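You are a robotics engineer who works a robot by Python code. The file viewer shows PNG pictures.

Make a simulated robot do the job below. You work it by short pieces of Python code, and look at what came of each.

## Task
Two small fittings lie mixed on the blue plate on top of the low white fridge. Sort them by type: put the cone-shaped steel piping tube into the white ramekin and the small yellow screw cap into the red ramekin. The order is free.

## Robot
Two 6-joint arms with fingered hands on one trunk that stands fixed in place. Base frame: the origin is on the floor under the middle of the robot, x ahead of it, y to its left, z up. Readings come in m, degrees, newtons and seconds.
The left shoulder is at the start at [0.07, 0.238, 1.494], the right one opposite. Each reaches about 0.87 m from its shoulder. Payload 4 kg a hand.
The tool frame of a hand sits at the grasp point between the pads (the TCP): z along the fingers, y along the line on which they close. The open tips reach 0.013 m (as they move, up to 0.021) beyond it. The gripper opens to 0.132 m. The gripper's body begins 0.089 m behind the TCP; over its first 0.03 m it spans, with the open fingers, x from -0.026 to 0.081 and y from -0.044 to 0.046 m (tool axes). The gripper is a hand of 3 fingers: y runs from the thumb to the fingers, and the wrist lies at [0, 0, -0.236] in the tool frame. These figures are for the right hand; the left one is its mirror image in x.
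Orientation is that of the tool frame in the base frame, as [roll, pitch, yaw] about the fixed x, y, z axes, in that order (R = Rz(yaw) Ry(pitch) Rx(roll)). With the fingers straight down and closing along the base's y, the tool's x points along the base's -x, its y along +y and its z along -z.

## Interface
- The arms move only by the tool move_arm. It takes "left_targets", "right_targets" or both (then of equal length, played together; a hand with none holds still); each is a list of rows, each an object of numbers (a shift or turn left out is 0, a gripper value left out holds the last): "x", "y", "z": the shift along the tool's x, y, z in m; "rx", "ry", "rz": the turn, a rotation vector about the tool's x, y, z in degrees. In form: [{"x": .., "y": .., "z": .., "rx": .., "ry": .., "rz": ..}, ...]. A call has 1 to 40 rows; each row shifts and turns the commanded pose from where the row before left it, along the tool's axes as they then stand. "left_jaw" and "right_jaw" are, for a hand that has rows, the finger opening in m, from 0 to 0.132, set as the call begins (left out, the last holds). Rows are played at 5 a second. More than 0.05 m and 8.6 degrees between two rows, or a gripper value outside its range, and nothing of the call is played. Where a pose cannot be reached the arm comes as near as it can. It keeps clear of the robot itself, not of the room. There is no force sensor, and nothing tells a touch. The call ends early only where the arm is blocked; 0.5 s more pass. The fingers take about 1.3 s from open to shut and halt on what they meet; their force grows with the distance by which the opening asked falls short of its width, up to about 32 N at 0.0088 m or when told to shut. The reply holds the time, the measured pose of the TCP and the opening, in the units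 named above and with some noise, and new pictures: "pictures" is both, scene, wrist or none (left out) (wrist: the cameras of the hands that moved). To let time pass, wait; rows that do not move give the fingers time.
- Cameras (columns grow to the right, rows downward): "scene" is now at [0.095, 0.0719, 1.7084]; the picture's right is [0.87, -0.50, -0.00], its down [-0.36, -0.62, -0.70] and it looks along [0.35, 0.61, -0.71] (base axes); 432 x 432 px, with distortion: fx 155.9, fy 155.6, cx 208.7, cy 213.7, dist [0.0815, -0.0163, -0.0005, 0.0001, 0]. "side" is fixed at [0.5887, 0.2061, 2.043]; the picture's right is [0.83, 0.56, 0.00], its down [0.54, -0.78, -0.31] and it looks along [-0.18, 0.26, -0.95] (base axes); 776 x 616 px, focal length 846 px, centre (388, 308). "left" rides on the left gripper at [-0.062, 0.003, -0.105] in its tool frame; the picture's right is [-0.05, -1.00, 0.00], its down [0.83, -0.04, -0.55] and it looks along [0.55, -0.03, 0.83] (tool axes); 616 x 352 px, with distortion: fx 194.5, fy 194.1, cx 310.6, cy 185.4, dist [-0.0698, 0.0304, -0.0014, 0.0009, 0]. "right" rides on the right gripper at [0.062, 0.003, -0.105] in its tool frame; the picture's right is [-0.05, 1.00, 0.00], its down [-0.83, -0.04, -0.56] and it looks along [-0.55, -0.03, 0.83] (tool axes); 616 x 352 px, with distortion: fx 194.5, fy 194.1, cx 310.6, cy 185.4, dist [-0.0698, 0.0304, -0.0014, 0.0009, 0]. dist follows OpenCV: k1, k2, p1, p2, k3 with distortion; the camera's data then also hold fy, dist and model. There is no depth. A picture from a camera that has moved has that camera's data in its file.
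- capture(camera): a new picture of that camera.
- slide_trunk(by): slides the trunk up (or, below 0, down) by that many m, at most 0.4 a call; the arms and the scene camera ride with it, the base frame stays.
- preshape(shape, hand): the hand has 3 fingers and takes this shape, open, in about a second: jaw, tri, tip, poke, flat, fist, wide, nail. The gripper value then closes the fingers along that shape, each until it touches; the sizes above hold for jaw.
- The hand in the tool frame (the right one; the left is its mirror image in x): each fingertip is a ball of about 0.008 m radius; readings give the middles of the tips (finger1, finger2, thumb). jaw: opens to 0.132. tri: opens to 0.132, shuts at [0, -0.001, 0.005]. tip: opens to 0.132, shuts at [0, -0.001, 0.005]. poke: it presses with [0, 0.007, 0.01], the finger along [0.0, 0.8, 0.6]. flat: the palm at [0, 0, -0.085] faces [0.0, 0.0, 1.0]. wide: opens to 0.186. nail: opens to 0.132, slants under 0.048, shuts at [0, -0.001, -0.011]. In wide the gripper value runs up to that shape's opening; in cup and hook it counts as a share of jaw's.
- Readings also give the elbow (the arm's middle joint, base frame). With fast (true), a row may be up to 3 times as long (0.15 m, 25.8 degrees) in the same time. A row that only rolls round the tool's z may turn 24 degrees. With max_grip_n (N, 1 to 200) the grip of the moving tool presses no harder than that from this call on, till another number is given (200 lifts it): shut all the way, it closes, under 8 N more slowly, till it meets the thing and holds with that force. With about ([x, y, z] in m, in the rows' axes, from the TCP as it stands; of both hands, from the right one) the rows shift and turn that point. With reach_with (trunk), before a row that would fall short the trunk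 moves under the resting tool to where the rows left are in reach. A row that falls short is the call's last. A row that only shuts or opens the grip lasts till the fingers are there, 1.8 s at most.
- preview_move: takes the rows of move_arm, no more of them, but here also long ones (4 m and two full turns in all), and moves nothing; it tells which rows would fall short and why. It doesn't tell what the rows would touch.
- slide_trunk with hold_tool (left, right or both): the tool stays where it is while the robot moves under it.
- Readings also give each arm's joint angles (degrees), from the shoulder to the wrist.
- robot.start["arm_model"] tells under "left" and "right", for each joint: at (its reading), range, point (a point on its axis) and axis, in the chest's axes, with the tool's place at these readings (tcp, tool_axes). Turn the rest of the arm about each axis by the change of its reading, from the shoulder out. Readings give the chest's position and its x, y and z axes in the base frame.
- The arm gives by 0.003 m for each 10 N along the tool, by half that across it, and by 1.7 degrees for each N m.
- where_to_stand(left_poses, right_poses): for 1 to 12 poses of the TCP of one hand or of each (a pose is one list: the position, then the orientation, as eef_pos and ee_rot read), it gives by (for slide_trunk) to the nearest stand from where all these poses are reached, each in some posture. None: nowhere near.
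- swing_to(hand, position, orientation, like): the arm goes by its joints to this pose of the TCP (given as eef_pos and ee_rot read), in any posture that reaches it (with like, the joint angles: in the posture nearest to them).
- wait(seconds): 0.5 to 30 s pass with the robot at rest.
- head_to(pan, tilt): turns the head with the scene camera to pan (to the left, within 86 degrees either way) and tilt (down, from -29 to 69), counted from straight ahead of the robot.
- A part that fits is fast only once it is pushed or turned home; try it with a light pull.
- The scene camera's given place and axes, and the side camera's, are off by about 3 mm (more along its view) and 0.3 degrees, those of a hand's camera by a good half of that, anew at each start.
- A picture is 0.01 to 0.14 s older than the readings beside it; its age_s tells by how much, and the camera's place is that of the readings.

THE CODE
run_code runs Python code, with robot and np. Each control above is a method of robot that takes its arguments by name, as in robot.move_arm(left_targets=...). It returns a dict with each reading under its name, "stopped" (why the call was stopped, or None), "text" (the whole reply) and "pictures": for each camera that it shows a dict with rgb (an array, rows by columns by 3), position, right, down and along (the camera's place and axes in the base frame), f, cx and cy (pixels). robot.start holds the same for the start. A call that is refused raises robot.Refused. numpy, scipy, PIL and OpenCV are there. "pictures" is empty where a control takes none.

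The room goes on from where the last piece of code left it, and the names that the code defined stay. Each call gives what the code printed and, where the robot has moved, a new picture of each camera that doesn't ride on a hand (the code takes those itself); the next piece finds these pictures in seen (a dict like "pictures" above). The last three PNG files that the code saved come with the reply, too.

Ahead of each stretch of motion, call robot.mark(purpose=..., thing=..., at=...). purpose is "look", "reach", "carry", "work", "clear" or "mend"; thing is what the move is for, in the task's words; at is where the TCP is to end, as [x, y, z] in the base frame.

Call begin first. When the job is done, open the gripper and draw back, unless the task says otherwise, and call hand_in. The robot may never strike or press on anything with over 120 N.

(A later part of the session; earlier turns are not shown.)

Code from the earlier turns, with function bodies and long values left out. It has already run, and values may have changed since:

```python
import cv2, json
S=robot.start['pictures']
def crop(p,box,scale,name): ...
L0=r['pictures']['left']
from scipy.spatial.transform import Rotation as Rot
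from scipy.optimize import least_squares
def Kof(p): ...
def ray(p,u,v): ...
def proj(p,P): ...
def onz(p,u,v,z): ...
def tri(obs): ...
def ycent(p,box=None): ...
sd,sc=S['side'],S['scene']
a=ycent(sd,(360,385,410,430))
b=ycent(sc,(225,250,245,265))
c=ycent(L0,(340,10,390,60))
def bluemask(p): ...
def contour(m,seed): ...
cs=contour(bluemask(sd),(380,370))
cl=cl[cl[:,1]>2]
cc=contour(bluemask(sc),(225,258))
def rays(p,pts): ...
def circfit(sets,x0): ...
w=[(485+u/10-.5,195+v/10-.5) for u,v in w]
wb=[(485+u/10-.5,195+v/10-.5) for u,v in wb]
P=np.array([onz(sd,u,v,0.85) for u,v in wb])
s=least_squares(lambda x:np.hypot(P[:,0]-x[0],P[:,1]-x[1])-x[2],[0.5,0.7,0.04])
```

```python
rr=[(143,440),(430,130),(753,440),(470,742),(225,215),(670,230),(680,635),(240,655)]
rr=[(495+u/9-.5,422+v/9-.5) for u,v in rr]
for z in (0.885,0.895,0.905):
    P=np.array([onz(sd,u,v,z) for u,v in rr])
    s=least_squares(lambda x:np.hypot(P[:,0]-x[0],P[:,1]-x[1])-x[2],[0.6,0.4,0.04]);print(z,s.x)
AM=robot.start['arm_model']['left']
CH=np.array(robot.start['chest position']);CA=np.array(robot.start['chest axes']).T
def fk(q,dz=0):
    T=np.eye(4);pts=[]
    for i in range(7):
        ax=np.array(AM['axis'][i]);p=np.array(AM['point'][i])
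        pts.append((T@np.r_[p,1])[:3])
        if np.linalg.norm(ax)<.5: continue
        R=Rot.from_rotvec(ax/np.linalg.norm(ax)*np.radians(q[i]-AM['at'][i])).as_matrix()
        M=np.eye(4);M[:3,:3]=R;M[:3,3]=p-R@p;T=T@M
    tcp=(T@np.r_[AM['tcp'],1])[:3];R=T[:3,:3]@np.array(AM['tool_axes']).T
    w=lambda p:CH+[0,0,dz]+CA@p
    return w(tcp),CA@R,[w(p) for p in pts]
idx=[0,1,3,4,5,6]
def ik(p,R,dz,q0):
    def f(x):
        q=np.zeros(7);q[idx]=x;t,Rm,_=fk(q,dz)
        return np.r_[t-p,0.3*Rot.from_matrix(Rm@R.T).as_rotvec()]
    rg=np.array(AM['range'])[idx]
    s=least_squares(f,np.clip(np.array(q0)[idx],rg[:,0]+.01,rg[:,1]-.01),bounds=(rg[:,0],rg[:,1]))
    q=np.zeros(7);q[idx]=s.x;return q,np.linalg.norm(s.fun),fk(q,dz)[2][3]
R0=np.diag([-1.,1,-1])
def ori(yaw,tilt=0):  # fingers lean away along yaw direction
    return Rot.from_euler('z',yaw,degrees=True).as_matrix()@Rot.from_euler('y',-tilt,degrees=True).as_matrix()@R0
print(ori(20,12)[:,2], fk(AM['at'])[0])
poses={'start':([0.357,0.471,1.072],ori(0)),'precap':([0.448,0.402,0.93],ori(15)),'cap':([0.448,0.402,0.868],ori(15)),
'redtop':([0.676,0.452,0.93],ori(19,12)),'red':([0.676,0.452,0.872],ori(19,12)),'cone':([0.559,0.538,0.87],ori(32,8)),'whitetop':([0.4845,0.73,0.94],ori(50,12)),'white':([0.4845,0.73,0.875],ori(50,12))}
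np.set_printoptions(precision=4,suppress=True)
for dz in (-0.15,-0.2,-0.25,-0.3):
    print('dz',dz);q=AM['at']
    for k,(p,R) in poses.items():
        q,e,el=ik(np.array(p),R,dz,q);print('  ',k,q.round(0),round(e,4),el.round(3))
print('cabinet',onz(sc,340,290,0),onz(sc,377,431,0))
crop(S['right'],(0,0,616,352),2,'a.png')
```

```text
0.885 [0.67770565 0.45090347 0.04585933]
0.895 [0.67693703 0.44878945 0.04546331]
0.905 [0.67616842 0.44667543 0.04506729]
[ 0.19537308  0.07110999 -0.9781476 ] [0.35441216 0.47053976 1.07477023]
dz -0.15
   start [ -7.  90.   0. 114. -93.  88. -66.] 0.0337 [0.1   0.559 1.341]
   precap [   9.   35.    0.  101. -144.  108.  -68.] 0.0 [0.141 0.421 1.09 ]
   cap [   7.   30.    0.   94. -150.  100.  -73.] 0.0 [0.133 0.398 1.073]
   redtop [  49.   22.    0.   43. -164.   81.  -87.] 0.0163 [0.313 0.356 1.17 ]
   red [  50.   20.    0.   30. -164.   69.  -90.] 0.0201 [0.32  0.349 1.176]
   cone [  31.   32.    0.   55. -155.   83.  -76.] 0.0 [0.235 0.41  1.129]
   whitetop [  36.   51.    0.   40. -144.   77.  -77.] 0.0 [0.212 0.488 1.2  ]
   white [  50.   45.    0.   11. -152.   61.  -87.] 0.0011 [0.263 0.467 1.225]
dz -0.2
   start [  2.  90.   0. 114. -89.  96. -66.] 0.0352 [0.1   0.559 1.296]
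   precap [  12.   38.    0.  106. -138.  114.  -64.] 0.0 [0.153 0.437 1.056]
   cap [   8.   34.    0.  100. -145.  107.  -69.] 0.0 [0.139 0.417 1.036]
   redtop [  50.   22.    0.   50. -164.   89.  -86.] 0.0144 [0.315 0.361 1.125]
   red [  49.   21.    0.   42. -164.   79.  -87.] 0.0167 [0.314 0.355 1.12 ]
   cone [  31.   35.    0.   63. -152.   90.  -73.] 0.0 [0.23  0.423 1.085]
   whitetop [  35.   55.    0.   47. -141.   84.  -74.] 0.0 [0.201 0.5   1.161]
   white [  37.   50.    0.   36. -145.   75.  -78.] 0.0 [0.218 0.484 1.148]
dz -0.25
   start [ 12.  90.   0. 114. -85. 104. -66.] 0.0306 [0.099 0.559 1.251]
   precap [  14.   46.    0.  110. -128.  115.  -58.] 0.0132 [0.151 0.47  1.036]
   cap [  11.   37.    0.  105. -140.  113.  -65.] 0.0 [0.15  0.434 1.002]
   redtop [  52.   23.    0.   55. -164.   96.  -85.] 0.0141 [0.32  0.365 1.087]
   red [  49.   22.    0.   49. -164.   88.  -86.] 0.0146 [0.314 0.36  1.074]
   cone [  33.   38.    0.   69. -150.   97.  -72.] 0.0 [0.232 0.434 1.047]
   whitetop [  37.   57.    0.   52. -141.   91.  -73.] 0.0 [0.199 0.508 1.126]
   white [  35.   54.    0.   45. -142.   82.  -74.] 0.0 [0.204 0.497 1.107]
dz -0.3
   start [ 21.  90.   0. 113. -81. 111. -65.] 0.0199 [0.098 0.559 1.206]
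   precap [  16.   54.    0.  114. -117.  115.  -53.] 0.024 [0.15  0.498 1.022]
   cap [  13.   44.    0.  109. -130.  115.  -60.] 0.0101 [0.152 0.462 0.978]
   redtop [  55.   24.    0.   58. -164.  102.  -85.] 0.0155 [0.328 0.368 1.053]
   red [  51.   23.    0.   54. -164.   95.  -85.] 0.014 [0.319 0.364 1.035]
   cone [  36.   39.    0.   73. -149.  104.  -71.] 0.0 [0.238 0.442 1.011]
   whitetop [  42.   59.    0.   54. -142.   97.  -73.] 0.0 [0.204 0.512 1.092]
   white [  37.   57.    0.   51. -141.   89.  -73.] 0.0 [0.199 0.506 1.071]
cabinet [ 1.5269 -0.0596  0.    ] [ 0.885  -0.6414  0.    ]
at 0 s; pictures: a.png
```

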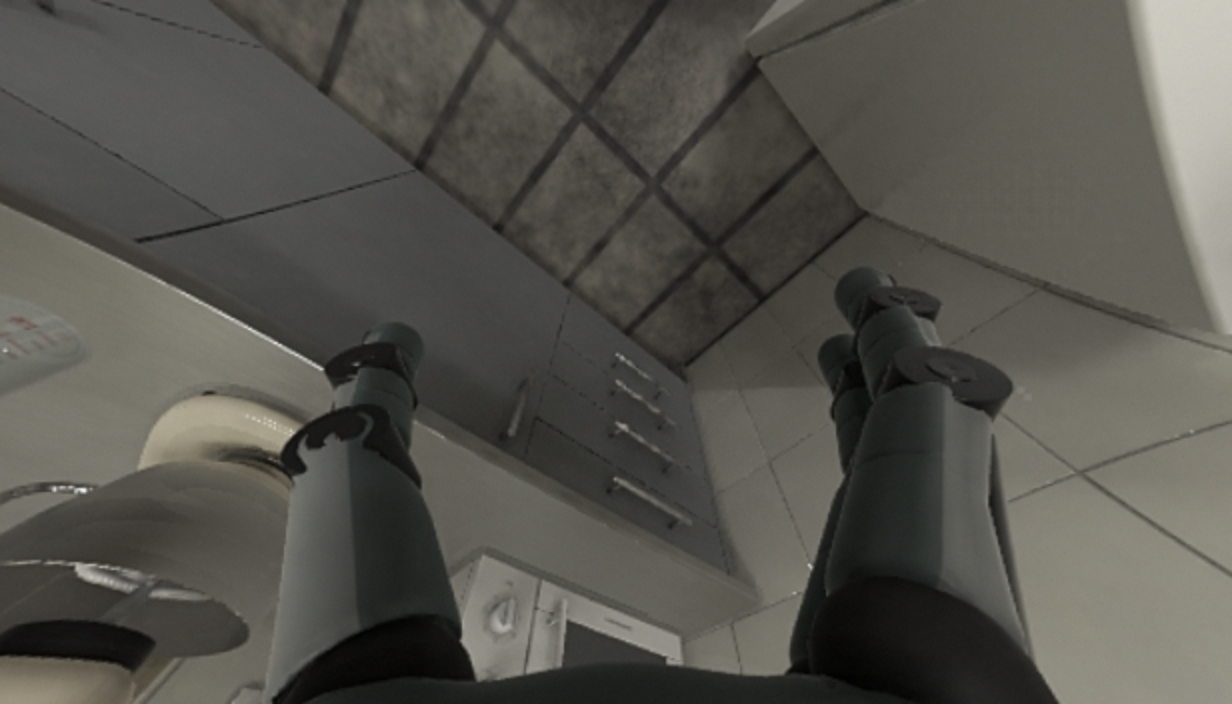

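```python
def ori2(yaw,tilt,tdir):
    ax=np.array([np.sin(np.radians(tdir)),-np.cos(np.radians(tdir)),0])
    return Rot.from_rotvec(ax*np.radians(tilt)).as_matrix()@Rot.from_euler('z',yaw,degrees=True).as_matrix()@R0
print(ori2(20,12,20)[:,2])
for e in (2,10,20,30,40,50):
    q=np.array([40,30,0,e,-150,80,-80.]);_,_,pts=fk(q);print(e,np.linalg.norm(pts[5]-pts[1]))
q0=[45,22,0,45,-158,80,-86]
for dz in (-0.15,-0.2,-0.25):
  for name,p,yaw in (('red',[0.677,0.449,0.872],19),('redtop',[0.677,0.449,0.92],19),('white',[0.4845,0.73,0.875],50)):
    for tilt in (6,9,12,15):
        out=[]
        for td in ((-40,-20,0,19,40,60) if yaw==19 else (50,)):
            q,e,el=ik(np.array(p),ori2(yaw,tilt,td),dz,q0)
            out.append(f"{td}:e{e*1000:.0f} el{q[3]:.0f} r{q[4]:.0f}")
        print(dz,name,tilt,' | '.join(out))
```

```text
[ 0.1954  0.0711 -0.9781]
2 0.6369614585045055
10 0.6388158294006647
20 0.6367578561942969
30 0.6298540784266466
40 0.6181570473292465
50 0.6017558022720724
-0.15 red 6 -40:e29 el12 r-164 | -20:e25 el15 r-164 | 0:e26 el19 r-164 | 19:e32 el23 r-164 | 40:e41 el26 r-164 | 60:e50 el28 r-164
-0.15 red 9 -40:e25 el11 r-162 | -20:e17 el11 r-164 | 0:e16 el18 r-164 | 19:e26 el26 r-164 | 40:e40 el31 r-164 | 60:e54 el33 r-164
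-0.15 red 12 -40:e21 el11 r-158 | -20:e11 el11 r-161 | 0:e6 el18 r-164 | 19:e21 el30 r-164 | 40:e41 el35 r-164 | 60:e60 el38 r-164
-0.15 red 15 -40:e18 el11 r-154 | -20:e5 el11 r-158 | 0:e0 el24 r-163 | 19:e17 el35 r-164 | 40:e43 el40 r-164 | 60:e66 el42 r-164
-0.15 redtop 6 -40:e18 el17 r-164 | -20:e16 el22 r-164 | 0:e20 el28 r-164 | 19:e27 el33 r-164 | 40:e36 el36 r-164 | 60:e46 el37 r-164
-0.15 redtop 9 -40:e12 el11 r-163 | -20:e5 el17 r-164 | 0:e10 el30 r-164 | 19:e22 el37 r-164 | 40:e37 el41 r-164 | 60:e51 el42 r-164
-0.15 redtop 12 -40:e8 el11 r-160 | -20:e0 el22 r-161 | 0:e1 el33 r-164 | 19:e18 el42 r-164 | 40:e38 el46 r-164 | 60:e56 el47 r-164
-0.15 redtop 15 -40:e4 el11 r-156 | -20:e0 el32 r-157 | 0:e0 el41 r-162 | 19:e15 el46 r-164 | 40:e40 el50 r-164 | 60:e63 el51 r-164
-0.15 white 6 50:e19 el11 r-153
-0.15 white 9 50:e10 el11 r-153
-0.15 white 12 50:e1 el11 r-152
-0.15 white 15 50:e0 el30 r-146
-0.2 red 6 -40:e17 el17 r-164 | -20:e16 el22 r-164 | 0:e20 el29 r-164 | 19:e27 el33 r-164 | 40:e36 el36 r-164 | 60:e46 el38 r-164
-0.2 red 9 -40:e11 el11 r-163 | -20:e5 el18 r-164 | 0:e10 el30 r-164 | 19:e22 el37 r-164 | 40:e36 el41 r-164 | 60:e50 el43 r-164
-0.2 red 12 -40:e7 el11 r-160 | -20:e0 el23 r-161 | 0:e1 el34 r-164 | 19:e18 el42 r-164 | 40:e38 el46 r-164 | 60:e56 el47 r-164
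-0.2 red 15 -40:e4 el11 r-156 | -20:e0 el32 r-157 | 0:e0 el41 r-162 | 19:e14 el47 r-164 | 40:e40 el50 r-164 | 60:e63 el51 r-164
-0.2 redtop 6 -40:e12 el25 r-164 | -20:e12 el31 r-164 | 0:e17 el37 r-164 | 19:e24 el41 r-164 | 40:e34 el43 r-164 | 60:e43 el45 r-164
-0.2 redtop 9 -40:e2 el15 r-164 | -20:e0 el29 r-164 | 0:e8 el39 r-164 | 19:e19 el45 r-164 | 40:e34 el48 r-164 | 60:e48 el49 r-164
-0.2 redtop 12 -40:e0 el23 r-159 | -20:e0 el37 r-160 | 0:e0 el43 r-164 | 19:e16 el49 r-164 | 40:e36 el53 r-164 | 60:e54 el54 r-164
-0.2 redtop 15 -40:e0 el29 r-155 | -20:e0 el43 r-156 | 0:e0 el49 r-161 | 19:e13 el54 r-164 | 40:e38 el57 r-164 | 60:e61 el58 r-164
-0.2 white 6 50:e5 el11 r-156
-0.2 white 9 50:e0 el25 r-150
-0.2 white 12 50:e0 el36 r-145
-0.2 white 15 50:e0 el44 r-142
-0.25 red 6 -40:e11 el25 r-164 | -20:e12 el31 r-164 | 0:e17 el37 r-164 | 19:e24 el41 r-164 | 40:e34 el44 r-164 | 60:e43 el45 r-164
-0.25 red 9 -40:e1 el16 r-164 | -20:e0 el30 r-164 | 0:e8 el40 r-164 | 19:e19 el45 r-164 | 40:e34 el48 r-164 | 60:e48 el50 r-164
-0.25 red 12 -40:e0 el24 r-159 | -20:e0 el37 r-160 | 0:e0 el43 r-164 | 19:e16 el50 r-164 | 40:e36 el53 r-164 | 60:e54 el54 r-164
-0.25 red 15 -40:e0 el30 r-155 | -20:e0 el43 r-156 | 0:e0 el49 r-161 | 19:e12 el54 r-164 | 40:e38 el57 r-164 | 60:e60 el58 r-164
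-0.25 redtop 6 -40:e10 el32 r-164 | -20:e11 el38 r-164 | 0:e16 el43 r-164 | 19:e24 el46 r-164 | 40:e33 el49 r-164 | 60:e43 el50 r-164
-0.25 redtop 9 -40:e0 el29 r-163 | -20:e0 el38 r-164 | 0:e7 el45 r-164 | 19:e19 el50 r-164 | 40:e34 el53 r-164 | 60:e48 el54 r-164
-0.25 redtop 12 -40:e0 el34 r-159 | -20:e0 el44 r-160 | 0:e0 el49 r-164 | 19:e15 el54 r-164 | 40:e35 el58 r-164 | 60:e53 el59 r-164
-0.25 redtop 15 -40:e0 el38 r-154 | -20:e0 el49 r-156 | 0:e0 el54 r-161 | 19:e12 el58 r-164 | 40:e37 el62 r-164 | 60:e59 el63 r-164
-0.25 white 6 50:e0 el26 r-152
-0.25 white 9 50:e0 el38 r-146
-0.25 white 12 50:e0 el45 r-142
-0.25 white 15 50:e0 el51 r-139
at 0 s; pictures: none, as the robot has not moved
```

```python
from scipy.spatial.transform import Slerp
from scipy.interpolate import CubicSpline
def eul(R): return Rot.from_matrix(R).as_euler('xyz',degrees=True)
def pose(r): return np.array(r['left_eef_pos']),Rot.from_euler('xyz',r['left_ee_rot'],degrees=True).as_matrix()
print(robot.where_to_stand(left_poses=[[0.448,0.402,0.915,*eul(ori(-5))],[0.448,0.402,0.868,*eul(ori(-5))],[0.679,0.448,0.872,*eul(ori2(-10,14,-15))],[0.559,0.538,0.87,*eul(ori(30,5))],[0.4865,0.732,0.875,*eul(ori(45,10))]])['text'])
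cmd=[np.array(robot.start['left_eef_pos']),R0.copy()]
def bez(ctrl,s):
    P=[np.array(c,float) for c in ctrl]
    while len(P)>1: P=[a*(1-s)+b*s for a,b in zip(P[:-1],P[1:])]
    return P[0]
def path(ctrl,R1,n,r0=0.,r1=1.,start=None):
    p0,Ra=start or cmd
    ctrl=[p0]+list(ctrl)
    ss=np.linspace(0,1,200);pts=np.array([bez(ctrl,s) for s in ss])
    L=np.r_[0,np.cumsum(np.linalg.norm(np.diff(pts,axis=0),axis=1))];L/=max(L[-1],1e-9)
    sl=Slerp([0,1],Rot.from_matrix([Ra,R1]));out=[]
    for i in range(1,n+1):
        t=i/n;e=0.75*(0.5-0.5*np.cos(np.pi*t))+0.25*t
        p=bez(ctrl,np.interp(e,L,ss));a=float(np.clip((e-r0)/(r1-r0),0,1))
        out.append((p,sl(a).as_matrix()))
    return out
def rows_of(ps):
    p,R=cmd;rows=[]
    for q,Q in ps:
        d=R.T@(q-p);r=Rot.from_matrix(R.T@Q).as_rotvec(degrees=True)
        rows.append(dict(zip(('x','y','z','rx','ry','rz'),map(float,np.r_[d,r]))));p,R=q,Q
    return rows
def show(r):
    print('t',r['time_s'],'stopped',r['stopped'],'pos',r['left_eef_pos'],'rot',r['left_ee_rot'],'gap',r['left_finger_gap'])
    print('  tips',r['left_fingertips'],'q',r['left_joint angles'],'chest',r['chest position'])
    p,R=pose(r);print('  err vs cmd',p-cmd[0],Rot.from_matrix(R@cmd[1].T).as_rotvec(degrees=True))
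def go(ps,**k):
    r=robot.move_arm(left_targets=rows_of(ps),**k)
    cmd[0],cmd[1]=np.array(ps[-1][0]),ps[-1][1];show(r);return r
ps=path([[0.435,0.412,1.0],[0.448,0.403,0.92]],ori(-5),9)
print(robot.preview_move(left_targets=rows_of(ps))['text'])
robot.mark(purpose='reach',thing='small yellow screw cap',at=[0.448,0.402,0.868])
r=go(ps,left_jaw=0.046,pictures='wrist')
L1=robot.capture(camera='left')['pictures']['left']
crop(L1,(0,0,616,352),2,'a.png')
```

```text
by: -0.4
every row is in reach
left fingertips at the last pose, as now bent (base frame): [[0.464, 0.475, 0.917], [0.44, 0.477, 0.917], [0.439, 0.327, 0.919]]
t 2.9 stopped None pos [0.4446, 0.4019, 0.9221] rot [-179.9, 0.0, 175.1] gap 0.0454
  tips [[-0.0121, 0.0313, 0.0065], [0.0125, 0.0316, 0.0057], [0.0002, -0.0317, 0.004]] q [5.9, 24.0, 0.0, 79.7, -156.0, 86.4, -99.1] chest [0.0039, 0.0017, 1.4939]
  err vs cmd [-0.0034 -0.0011  0.0021] [-0.0996  0.0086  0.1   ]
at 3 s; pictures: scene, side, a.png
```

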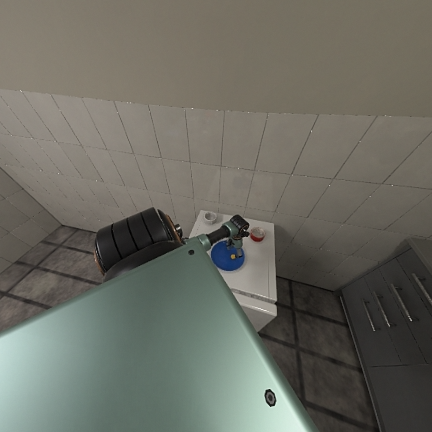

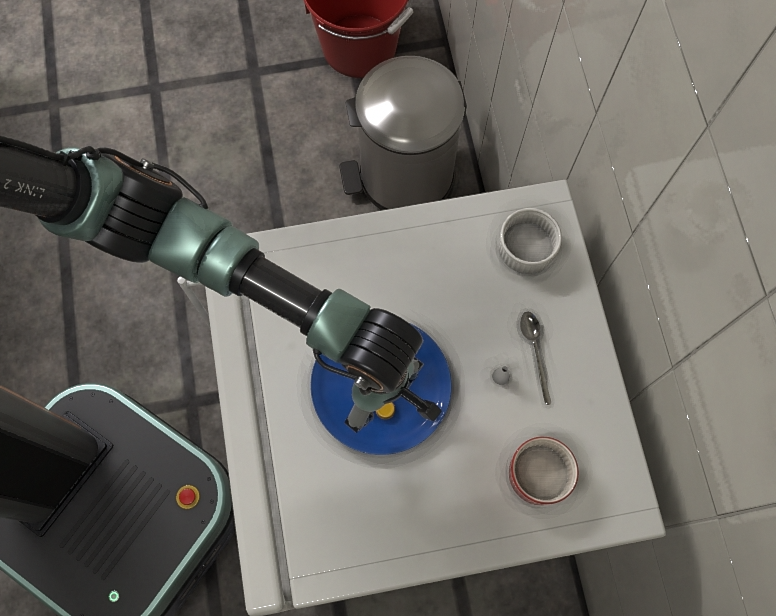

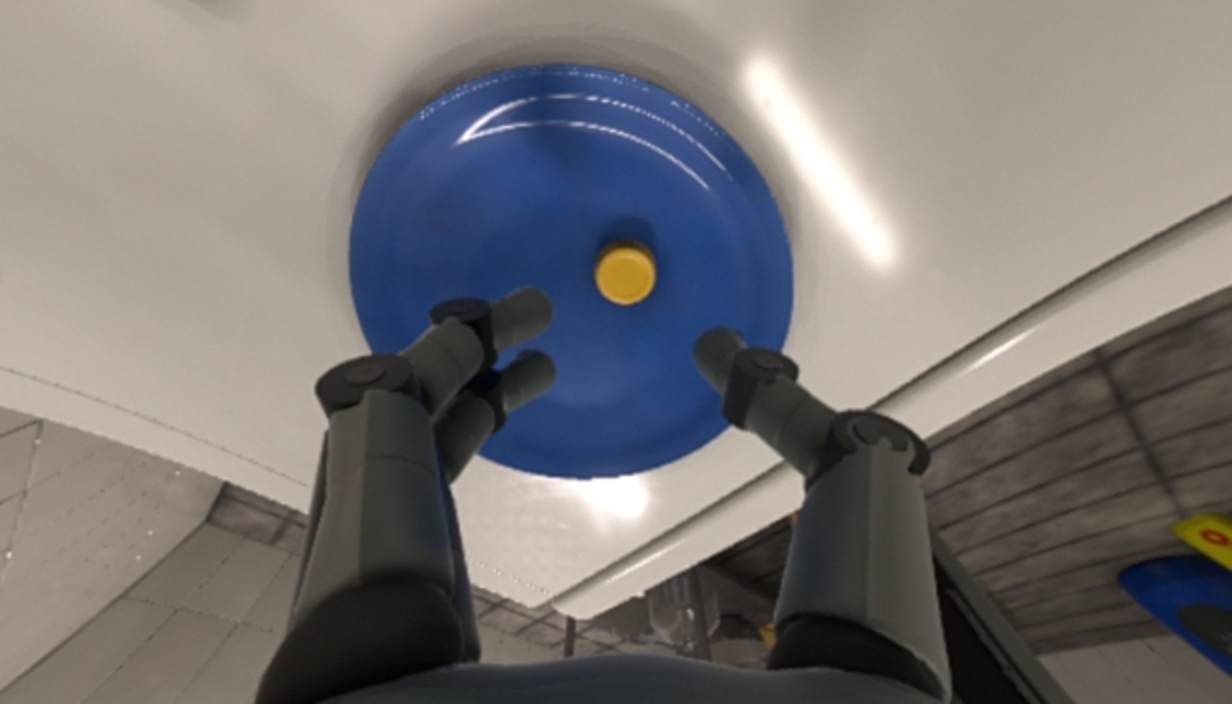

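```python
r1=robot.capture(camera='left');L1=r1['pictures']['left'];print(r1['text'])
print(L1['position'],fk(r['left_joint angles'])[0])
p,R=pose(r)
print('cam in tool',R.T@(L1['position']-p))
def to_toolplane(P,u,v,x,pR):
    p,R=pR;o,d=ray(P,u,v);o=R.T@(o-p);d=R.T@d;return o+d*(x-o[0])/d[0]
for n,(u,v,x) in dict(tip=(717,350,0),dist=(765,362,-0.009),mid=(880,430,-0.011),f1tip=(530,310,-0.012),f1dist=(462,308,-0.02),f1mid=(365,372,-0.022)).items():
    print(n,to_toolplane(L1,u/2,v/2,x,(p,R)))
print('tips proj',proj(L1,[p+R@np.array(t) for t in r['left_fingertips']])*2)
P_=dict(precap=[0.448,0.402,0.915,*eul(ori(-5))],cap=[0.448,0.402,0.868,*eul(ori(-5))],red=[0.679,0.448,0.872,*eul(ori2(-10,14,-15))],red2=[0.679,0.448,0.872,*eul(ori2(-10,18,-15))],cone=[0.559,0.538,0.87,*eul(ori(30,5))],white=[0.4865,0.732,0.875,*eul(ori(45,10))])
for k,v in P_.items(): print(k,robot.where_to_stand(left_poses=[v])['text'])
crop(L1,(288,108,338,158),18,'a.png')
```

```text
taken
[0.5072 0.4012 1.0281] [0.4417 0.4034 0.9239]
cam in tool [-0.0624  0.0045 -0.106 ]
tip [ 0.     -0.0298  0.0024]
dist [-0.009  -0.0369 -0.0185]
mid [-0.011  -0.0522 -0.0471]
f1tip [-0.012   0.0293  0.0008]
f1dist [-0.02    0.0425 -0.0166]
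f1mid [-0.022   0.0488 -0.0491]
tips proj [[527.1356 301.7188]
 [531.6353 368.693 ]
 [721.4526 348.2809]]
precap by: -0.1
cap by: -0.1
red by: -0.4
red2 by: -0.4
cone by: -0.4
white by: -0.4
at 3 s; pictures: scene, side, a.png
```

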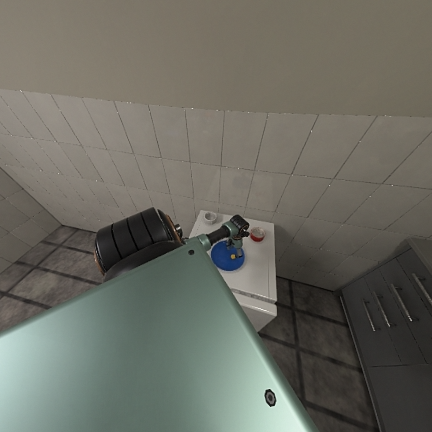

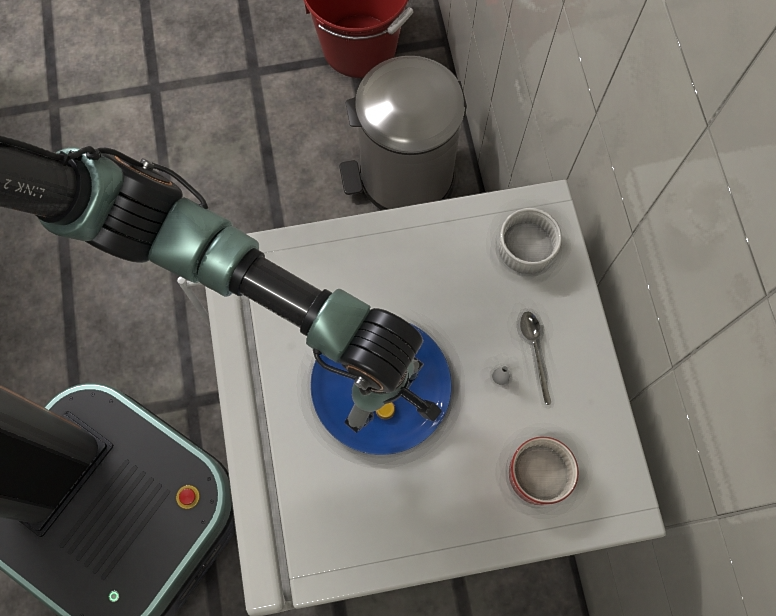

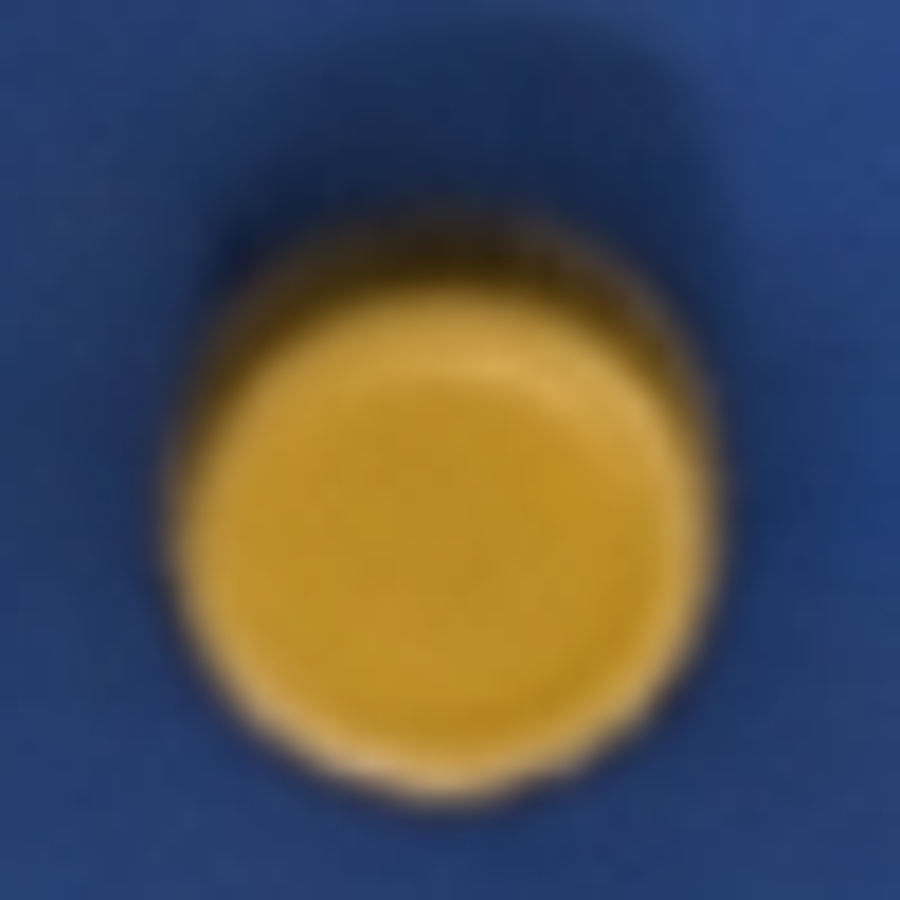

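```python
def px(box,s,pts): return [(box[0]+u/s-.5,box[1]+v/s-.5) for u,v in pts]
t1=px((288,108),18,[(172,545),(445,285),(718,540),(448,810),(250,360),(640,355),(645,730),(250,725)])
t0=px((345,12),20,[(255,520),(490,232),(660,470),(420,752),(330,320),(610,300),(590,650),(290,690)])
ts=px((362,387),20,[(275,440),(465,245),(652,420),(460,607),(330,300),(600,305),(600,550),(330,550)])
print('L0+L1',circfit([rays(L1,t1),rays(L0,t0)],[0.448,0.402,0.865,0.013]))
print('side+L1',circfit([rays(L1,t1),rays(sd,ts)],[0.448,0.402,0.865,0.013]))
c0=np.mean(t0,0);c1=np.mean(t1,0);c_s=np.mean(ts,0)
print(tri([(L0,*c0),(L1,*c1)]),tri([(sd,*c_s),(L1,*c1)]))
cl1=contour(bluemask(L1),(260,120));cl1=cl1[cl1[:,1]<140]
print('plate',circfit([rays(L1,cl1),rays(L0,cl)],[0.42,0.43,0.87,0.1]),circfit([rays(L1,cl1),rays(sd,cs)],[0.42,0.43,0.87,0.1]))
x,_=circfit([rays(L1,t1),rays(L0,t0)],[0.448,0.402,0.865,0.013])
u,v=px((288,108),18,[(448,200)])[0]
for z in np.arange(0.846,0.862,0.002):
    P=onz(L1,u,v,z);print(round(z,3),np.hypot(P[0]-x[0],P[1]-x[1]))
print('seam',tri([(L1,551/2,602/2),(L0,270+475/14-.5,180+398/14-.5)]))
```

```text
L0+L1 (array([0.4471, 0.4014, 0.8631, 0.0135]), np.float64(0.00028136724474552005))
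side+L1 (array([0.4495, 0.4014, 0.8696, 0.0129]), np.float64(0.0001641916386972537))
(array([0.4476, 0.4013, 0.863 ]), [0.00015515994541635892, 0.00015515994541630054]) (array([0.4495, 0.4015, 0.8681]), [2.731038956760856e-05, 2.731038956765386e-05])
plate (array([0.4238, 0.4265, 0.8663, 0.1   ]), np.float64(0.0005873470045133765)) (array([0.4246, 0.4268, 0.8672, 0.0995]), np.float64(0.00046959007945073173))
0.846 0.012841136637594364
0.848 0.013360262901575711
0.85 0.013879433447552925
0.852 0.014398643485511304
0.854 0.014917888891952578
0.856 0.015437166097908139
0.858 0.015956471998789145
0.86 0.01647580388126354
0.862 0.01699515936352321
seam (array([0.1479, 0.4762, 0.8604]), [0.0006193294719384263, 0.0006193294719383013])
at 3 s; pictures: none, as the robot has not moved
```

```python
cmd[0]=np.array([0.4452,0.4032,0.9228])
def prev(ps): return robot.preview_move(left_targets=rows_of(ps))['text']
for dz in (0.2,0.26):
    o=np.array([0,0,dz])
    seq=[([0.4452,0.4032,0.9228],ori(-5)),([0.448,0.402,0.868],ori(-5)),([0.46,0.404,0.91],ori(-5)),([0.57,0.425,0.93],ori2(-8,7,-15)),([0.679,0.448,0.92],ori2(-10,13,-15)),([0.679,0.448,0.88],ori2(-10,13,-15)),([0.67,0.45,0.93],ori2(-10,13,-15)),([0.559,0.538,0.92],ori(30,5)),([0.559,0.538,0.875],ori(30,5)),([0.559,0.538,0.93],ori(30,5)),([0.4865,0.732,0.94],ori(45,9)),([0.4865,0.732,0.88],ori(45,9))]
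    print(dz,prev([(np.array(p)+o,R) for p,R in seq]))
    q=r['left_joint angles']
    for p,R in seq:
        q,e,el=ik(np.array(p)-[0.003,0,-0.002],R,-dz,q);print('   ',q.round(0),round(e,4),el.round(3))
```

```text
0.2 every row is in reach
left fingertips at the last pose, as now bent (base frame): [[0.474, 0.762, 1.077], [0.457, 0.745, 1.073], [0.51, 0.709, 1.076]]
    [  11.   39.    0.  106. -137.  113.  -84.] 0.0 [0.145 0.442 1.057]
    [   8.   34.    0.  101. -144.  107.  -89.] 0.0 [0.136 0.42  1.037]
    [  13.   36.    0.  102. -142.  113.  -87.] 0.0 [0.157 0.426 1.048]
    [  31.   29.    0.   81. -151.  106. -102.] 0.0 [0.24  0.393 1.07 ]
    [  53.   23.    0.   42. -160.   86. -117.] 0.0 [0.324 0.363 1.141]
    [  53.   22.    0.   34. -160.   79. -119.] 0.0 [0.327 0.358 1.142]
    [  50.   24.    0.   48. -158.   90. -115.] 0.0 [0.315 0.369 1.132]
    [  35.   37.    0.   65. -151.  100.  -75.] 0.0 [0.241 0.432 1.103]
    [  34.   35.    0.   60. -152.   93.  -77.] 0.0 [0.24  0.423 1.093]
    [  36.   38.    0.   66. -150.  101.  -75.] 0.0 [0.242 0.434 1.106]
    [  42.   53.    0.   40. -144.   86.  -83.] 0.0 [0.22  0.496 1.173]
    [  46.   49.    0.   26. -148.   76.  -88.] 0.0 [0.241 0.481 1.17 ]
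0.26 left hand would fall short: row 1, 2, 3, 4 (row 1: joint 5 at its end (1 is at the shoulder); short by 0.034 m and 1.0 degrees; another posture of the arm reaches the last pose; with reach_with the robot looks for a place from which the rows are in reach)
left fingertips at the last pose, as now bent (base frame): [[0.474, 0.762, 1.137], [0.457, 0.745, 1.133], [0.51, 0.709, 1.136]]
    [  13.   48.    0.  111. -126.  115.  -77.] 0.0116 [0.148 0.476 1.032]
    [  12.   39.    0.  106. -138.  114.  -84.] 0.0 [0.15  0.44  0.997]
    [  15.   44.    0.  108. -131.  115.  -81.] 0.0136 [0.158 0.46  1.018]
    [  36.   30.    0.   84. -149.  114. -100.] 0.0 [0.256 0.401 1.028]
    [  55.   24.    0.   49. -159.   95. -115.] 0.0 [0.328 0.368 1.093]
    [  53.   23.    0.   45. -159.   89. -116.] 0.0 [0.324 0.365 1.084]
    [  54.   25.    0.   54. -158.   98. -114.] 0.0 [0.321 0.374 1.087]
    [  39.   39.    0.   70. -149.  108.  -74.] 0.0 [0.249 0.441 1.061]
    [  36.   38.    0.   67. -150.  102.  -75.] 0.0 [0.242 0.435 1.047]
    [  40.   39.    0.   70. -149.  109.  -74.] 0.0 [0.251 0.442 1.064]
    [  45.   56.    0.   45. -144.   94.  -82.] 0.0 [0.217 0.504 1.129]
    [  42.   53.    0.   40. -144.   86.  -83.] 0.0 [0.22  0.496 1.113]
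at 3 s; pictures: scene, side
```

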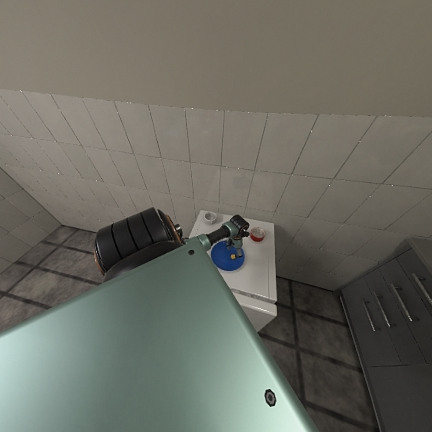

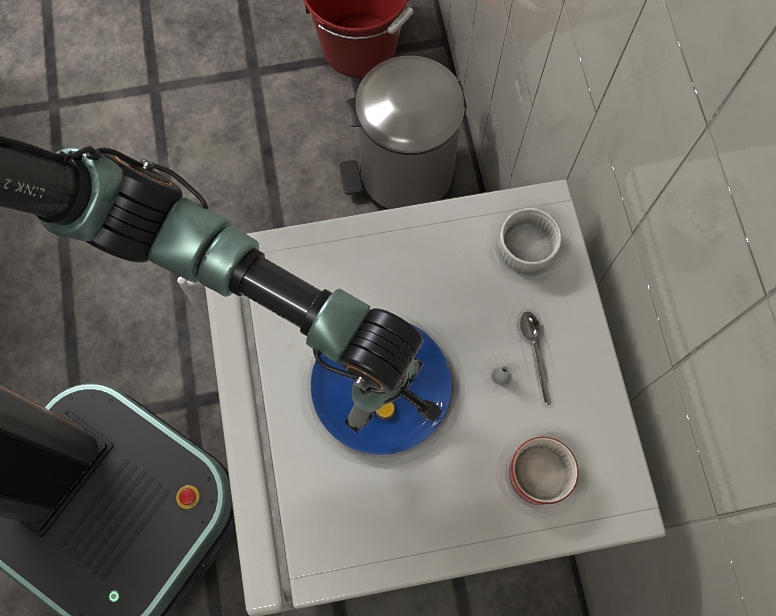

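```python
robot.mark(purpose='reach',thing='small yellow screw cap',at=[0.448,0.401,0.868])
r=robot.slide_trunk(by=-0.2,hold_tool='left');show(r);print(r['right_eef_pos'])
L2=robot.capture(camera='left')['pictures']['left']
def tcp_from_cam(P):
    # tool axes from the camera axes
    Ct=np.array([[-0.05,-1.0,0.0],[0.83,-0.04,-0.55],[0.55,-0.03,0.83]])
    return None
p,R=pose(r);print('tcp by cam',L2['position']-R@np.array([-0.062,0.003,-0.105]))
for P in (L1,L2):
    y=ycent(P,(280,100,345,170));print(y,onz(P,y[0],y[1],0.867))
crop(L2,(0,0,616,352),2,'a.png')
```

```text
t 6.6 stopped None pos [0.4449, 0.403, 0.9223] rot [-179.9, 0.0, 175.1] gap 0.0454
  tips [[-0.0121, 0.0313, 0.0065], [0.0125, 0.0316, 0.0057], [0.0002, -0.0317, 0.004]] q [10.5, 39.6, 0.0, 106.5, -137.1, 112.8, -83.6] chest [0.0044, 0.0019, 1.2947]
  err vs cmd [-0.0003 -0.0002 -0.0005] [-0.0996  0.0086  0.1   ]
[0.6569, -0.2369, 0.9606]
tcp by cam [0.4445 0.4037 0.9242]
(np.float64(312.44312393887947), np.float64(137.59932088285228), 589, np.int64(298), np.int64(326), np.int64(125), np.int64(151)) [0.4492 0.4013 0.867 ]
(np.float64(319.6031746031746), np.float64(129.38095238095238), 63, np.int64(311), np.int64(326), np.int64(125), np.int64(140)) [0.455  0.3953 0.867 ]
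at 7 s; pictures: scene, side, a.png
```

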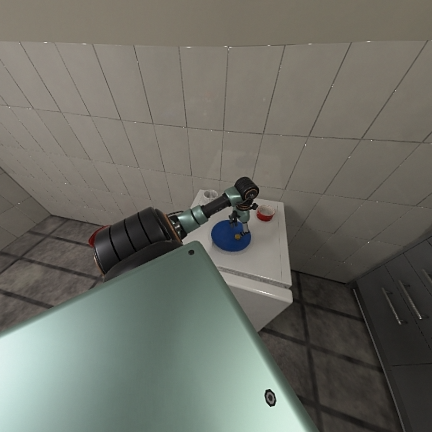

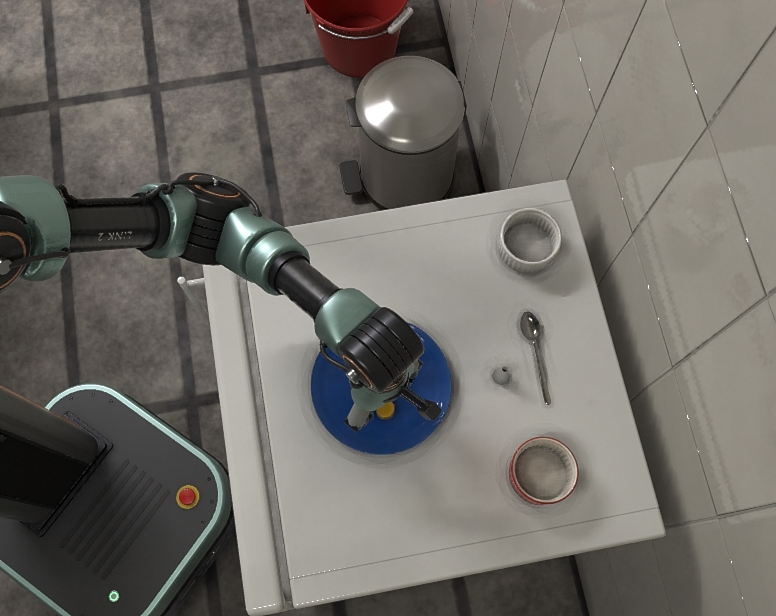

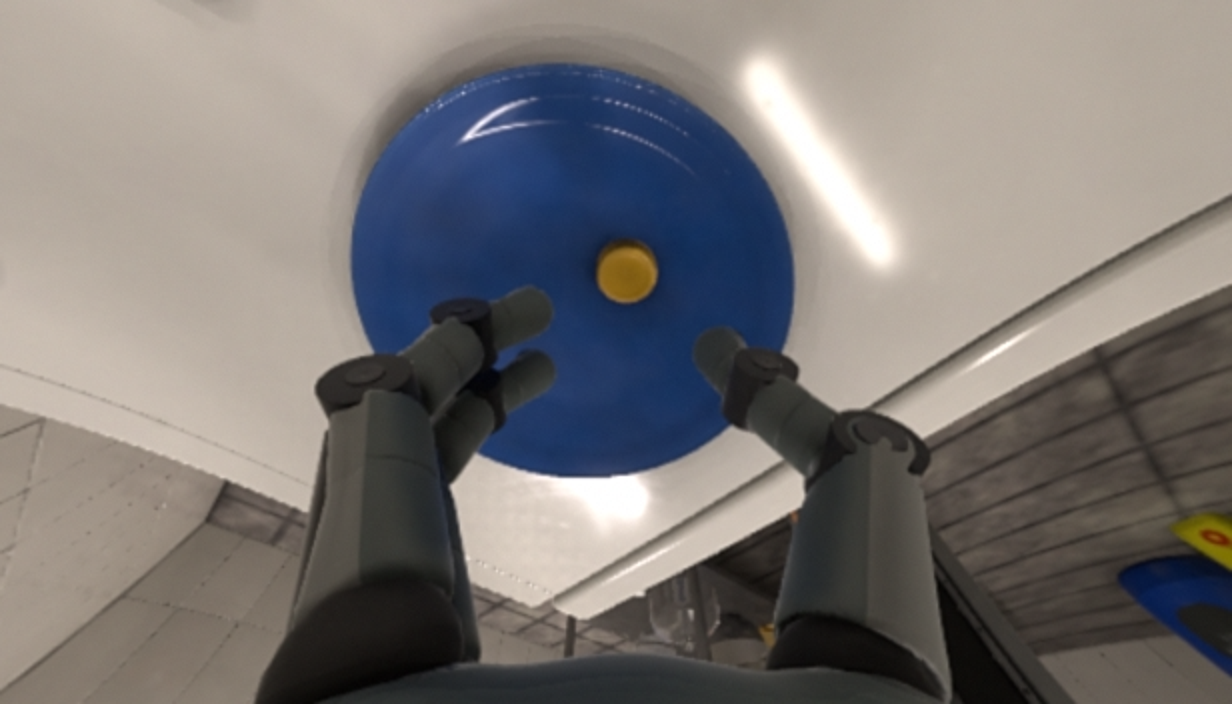

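```python
cmd[0]=np.array([0.4447,0.4035,0.9232])
ps=path([[0.449,0.4003,0.90],[0.449,0.4003,0.868]],ori(-5),5)
r=go(ps,pictures='wrist');L3=r['pictures']['left']
p,R=pose(r);print('tcp by cam',L3['position']-R@np.array([-0.062,0.003,-0.105]))
crop(L3,(208,90,418,250),5,'a.png')
```

```text
t 8.1 stopped None pos [0.449, 0.4008, 0.8712] rot [179.7, 0.1, 175.0] gap 0.0457
  tips [[-0.0121, 0.0313, 0.0065], [0.0125, 0.0316, 0.0057], [0.0002, -0.0317, 0.004]] q [8.3, 33.9, 0.0, 101.1, -144.9, 107.2, -88.6] chest [0.0026, -0.0005, 1.2953]
  err vs cmd [0.     0.0005 0.0032] [ 0.2901 -0.1258  0.0003]
tcp by cam [0.4482 0.3989 0.8711]
at 8 s; pictures: scene, side, a.png
```

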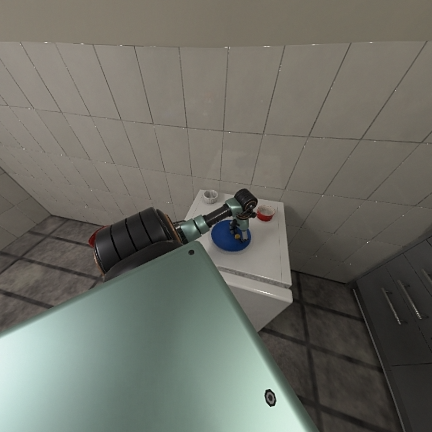

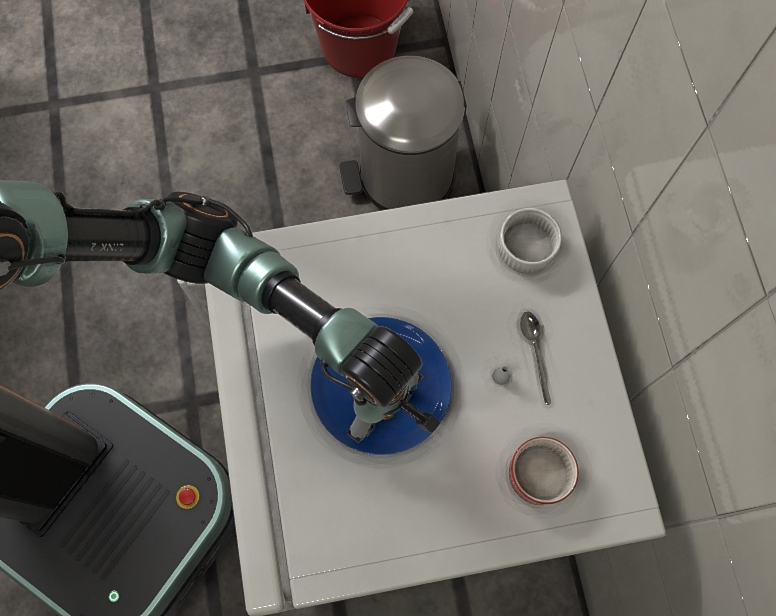

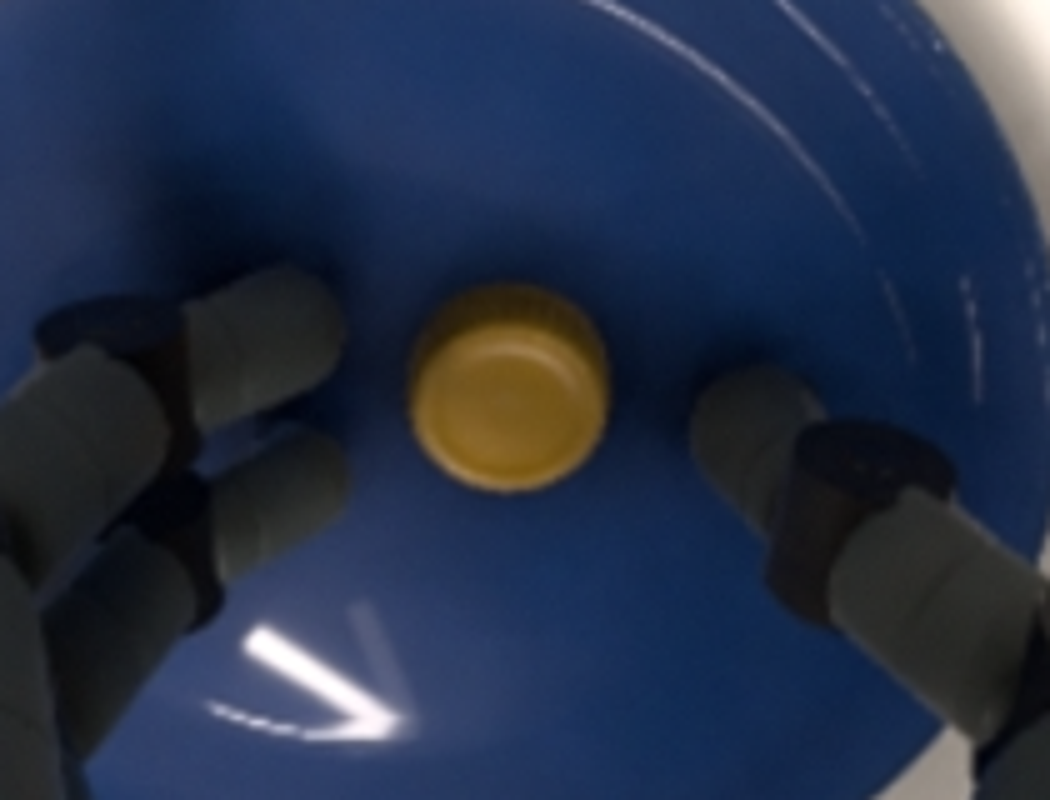

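```python
L4=robot.capture(camera='left')['pictures']['left']
print(L3['position'],L4['position'],L3['along'],L4['along'])
crop(L4,(280,135,340,195),15,'a.png')
t3=px((208,90),5,[(411,405),(510,320),(608,403),(510,493),(440,345),(580,345),(578,466),(440,466)])
print(circfit([rays(L3,t3),rays(L1,t1)],[0.448,0.402,0.865,0.013]),circfit([rays(L3,t3),rays(L0,t0)],[0.448,0.402,0.865,0.013]),circfit([rays(L3,t3),rays(sd,ts)],[0.448,0.402,0.865,0.013]))
cl4=contour(bluemask(L4),(300,100));cl4=cl4[cl4[:,1]<110]
print('plate',circfit([rays(L4,cl4),rays(sd,cs)],[0.42,0.43,0.87,0.1]))
crop(L4,(0,0,616,352),2,'b.png')
```

```text
[0.51   0.396  0.9762] [0.51   0.396  0.9762] [-0.5536  0.0236 -0.8324] [-0.5536  0.0236 -0.8324]
(array([0.4484, 0.4005, 0.8672, 0.0129]), np.float64(0.0007386102064962095)) (array([0.4465, 0.4005, 0.8635, 0.0134]), np.float64(0.0007619025680014266)) (array([0.4498, 0.4004, 0.8703, 0.0127]), np.float64(0.000750163650946452))
plate (array([0.4238, 0.4279, 0.8612, 0.1   ]), np.float64(0.0008004275902689093))
at 8 s; pictures: a.png, b.png
```

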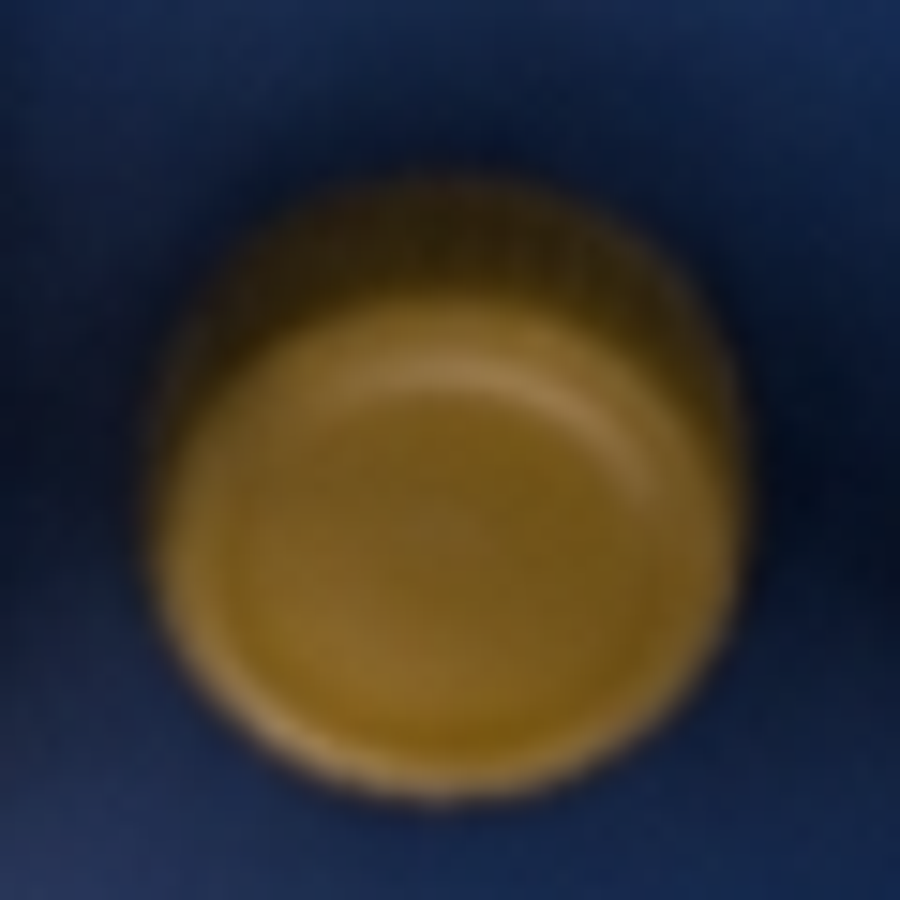

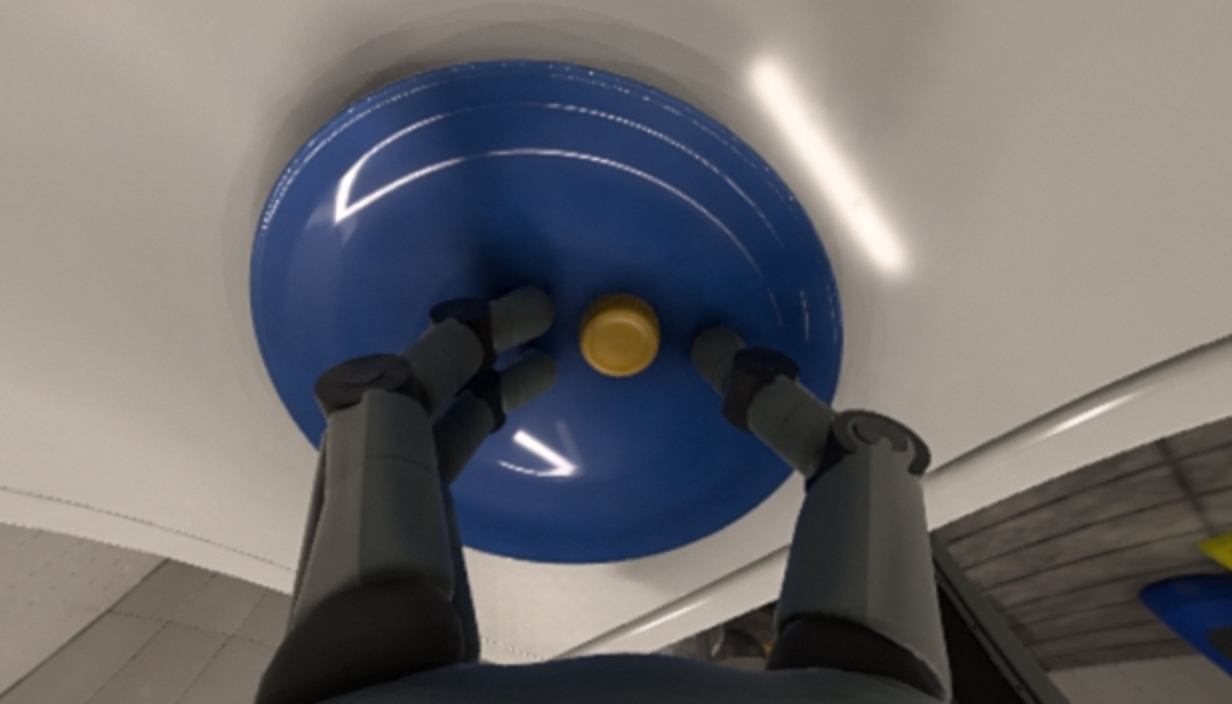

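```python
tg=np.array([0.449,0.4003,0.8705])
r=go([(tg,ori(-5))]*4,left_jaw=0.0,max_grip_n=8,pictures='wrist')
L5=robot.capture(camera='left')['pictures']['left']
crop(L5,(188,90,448,270),4.5,'a.png')
```

```text
t 9.3 stopped None pos [0.4488, 0.4005, 0.8716] rot [-179.9, 0.1, 175.0] gap 0.0201
  tips [[-0.012, 0.02, 0.0051], [0.0123, 0.018, 0.0053], [-0.0006, -0.0192, 0.0041]] q [8.2, 34.2, 0.0, 101.2, -144.3, 107.2, -88.4] chest [0.003, -0.0001, 1.2952]
  err vs cmd [-0.0002  0.0002  0.0011] [-0.1083 -0.0909 -0.0001]
at 9 s; pictures: scene, side, a.png
```

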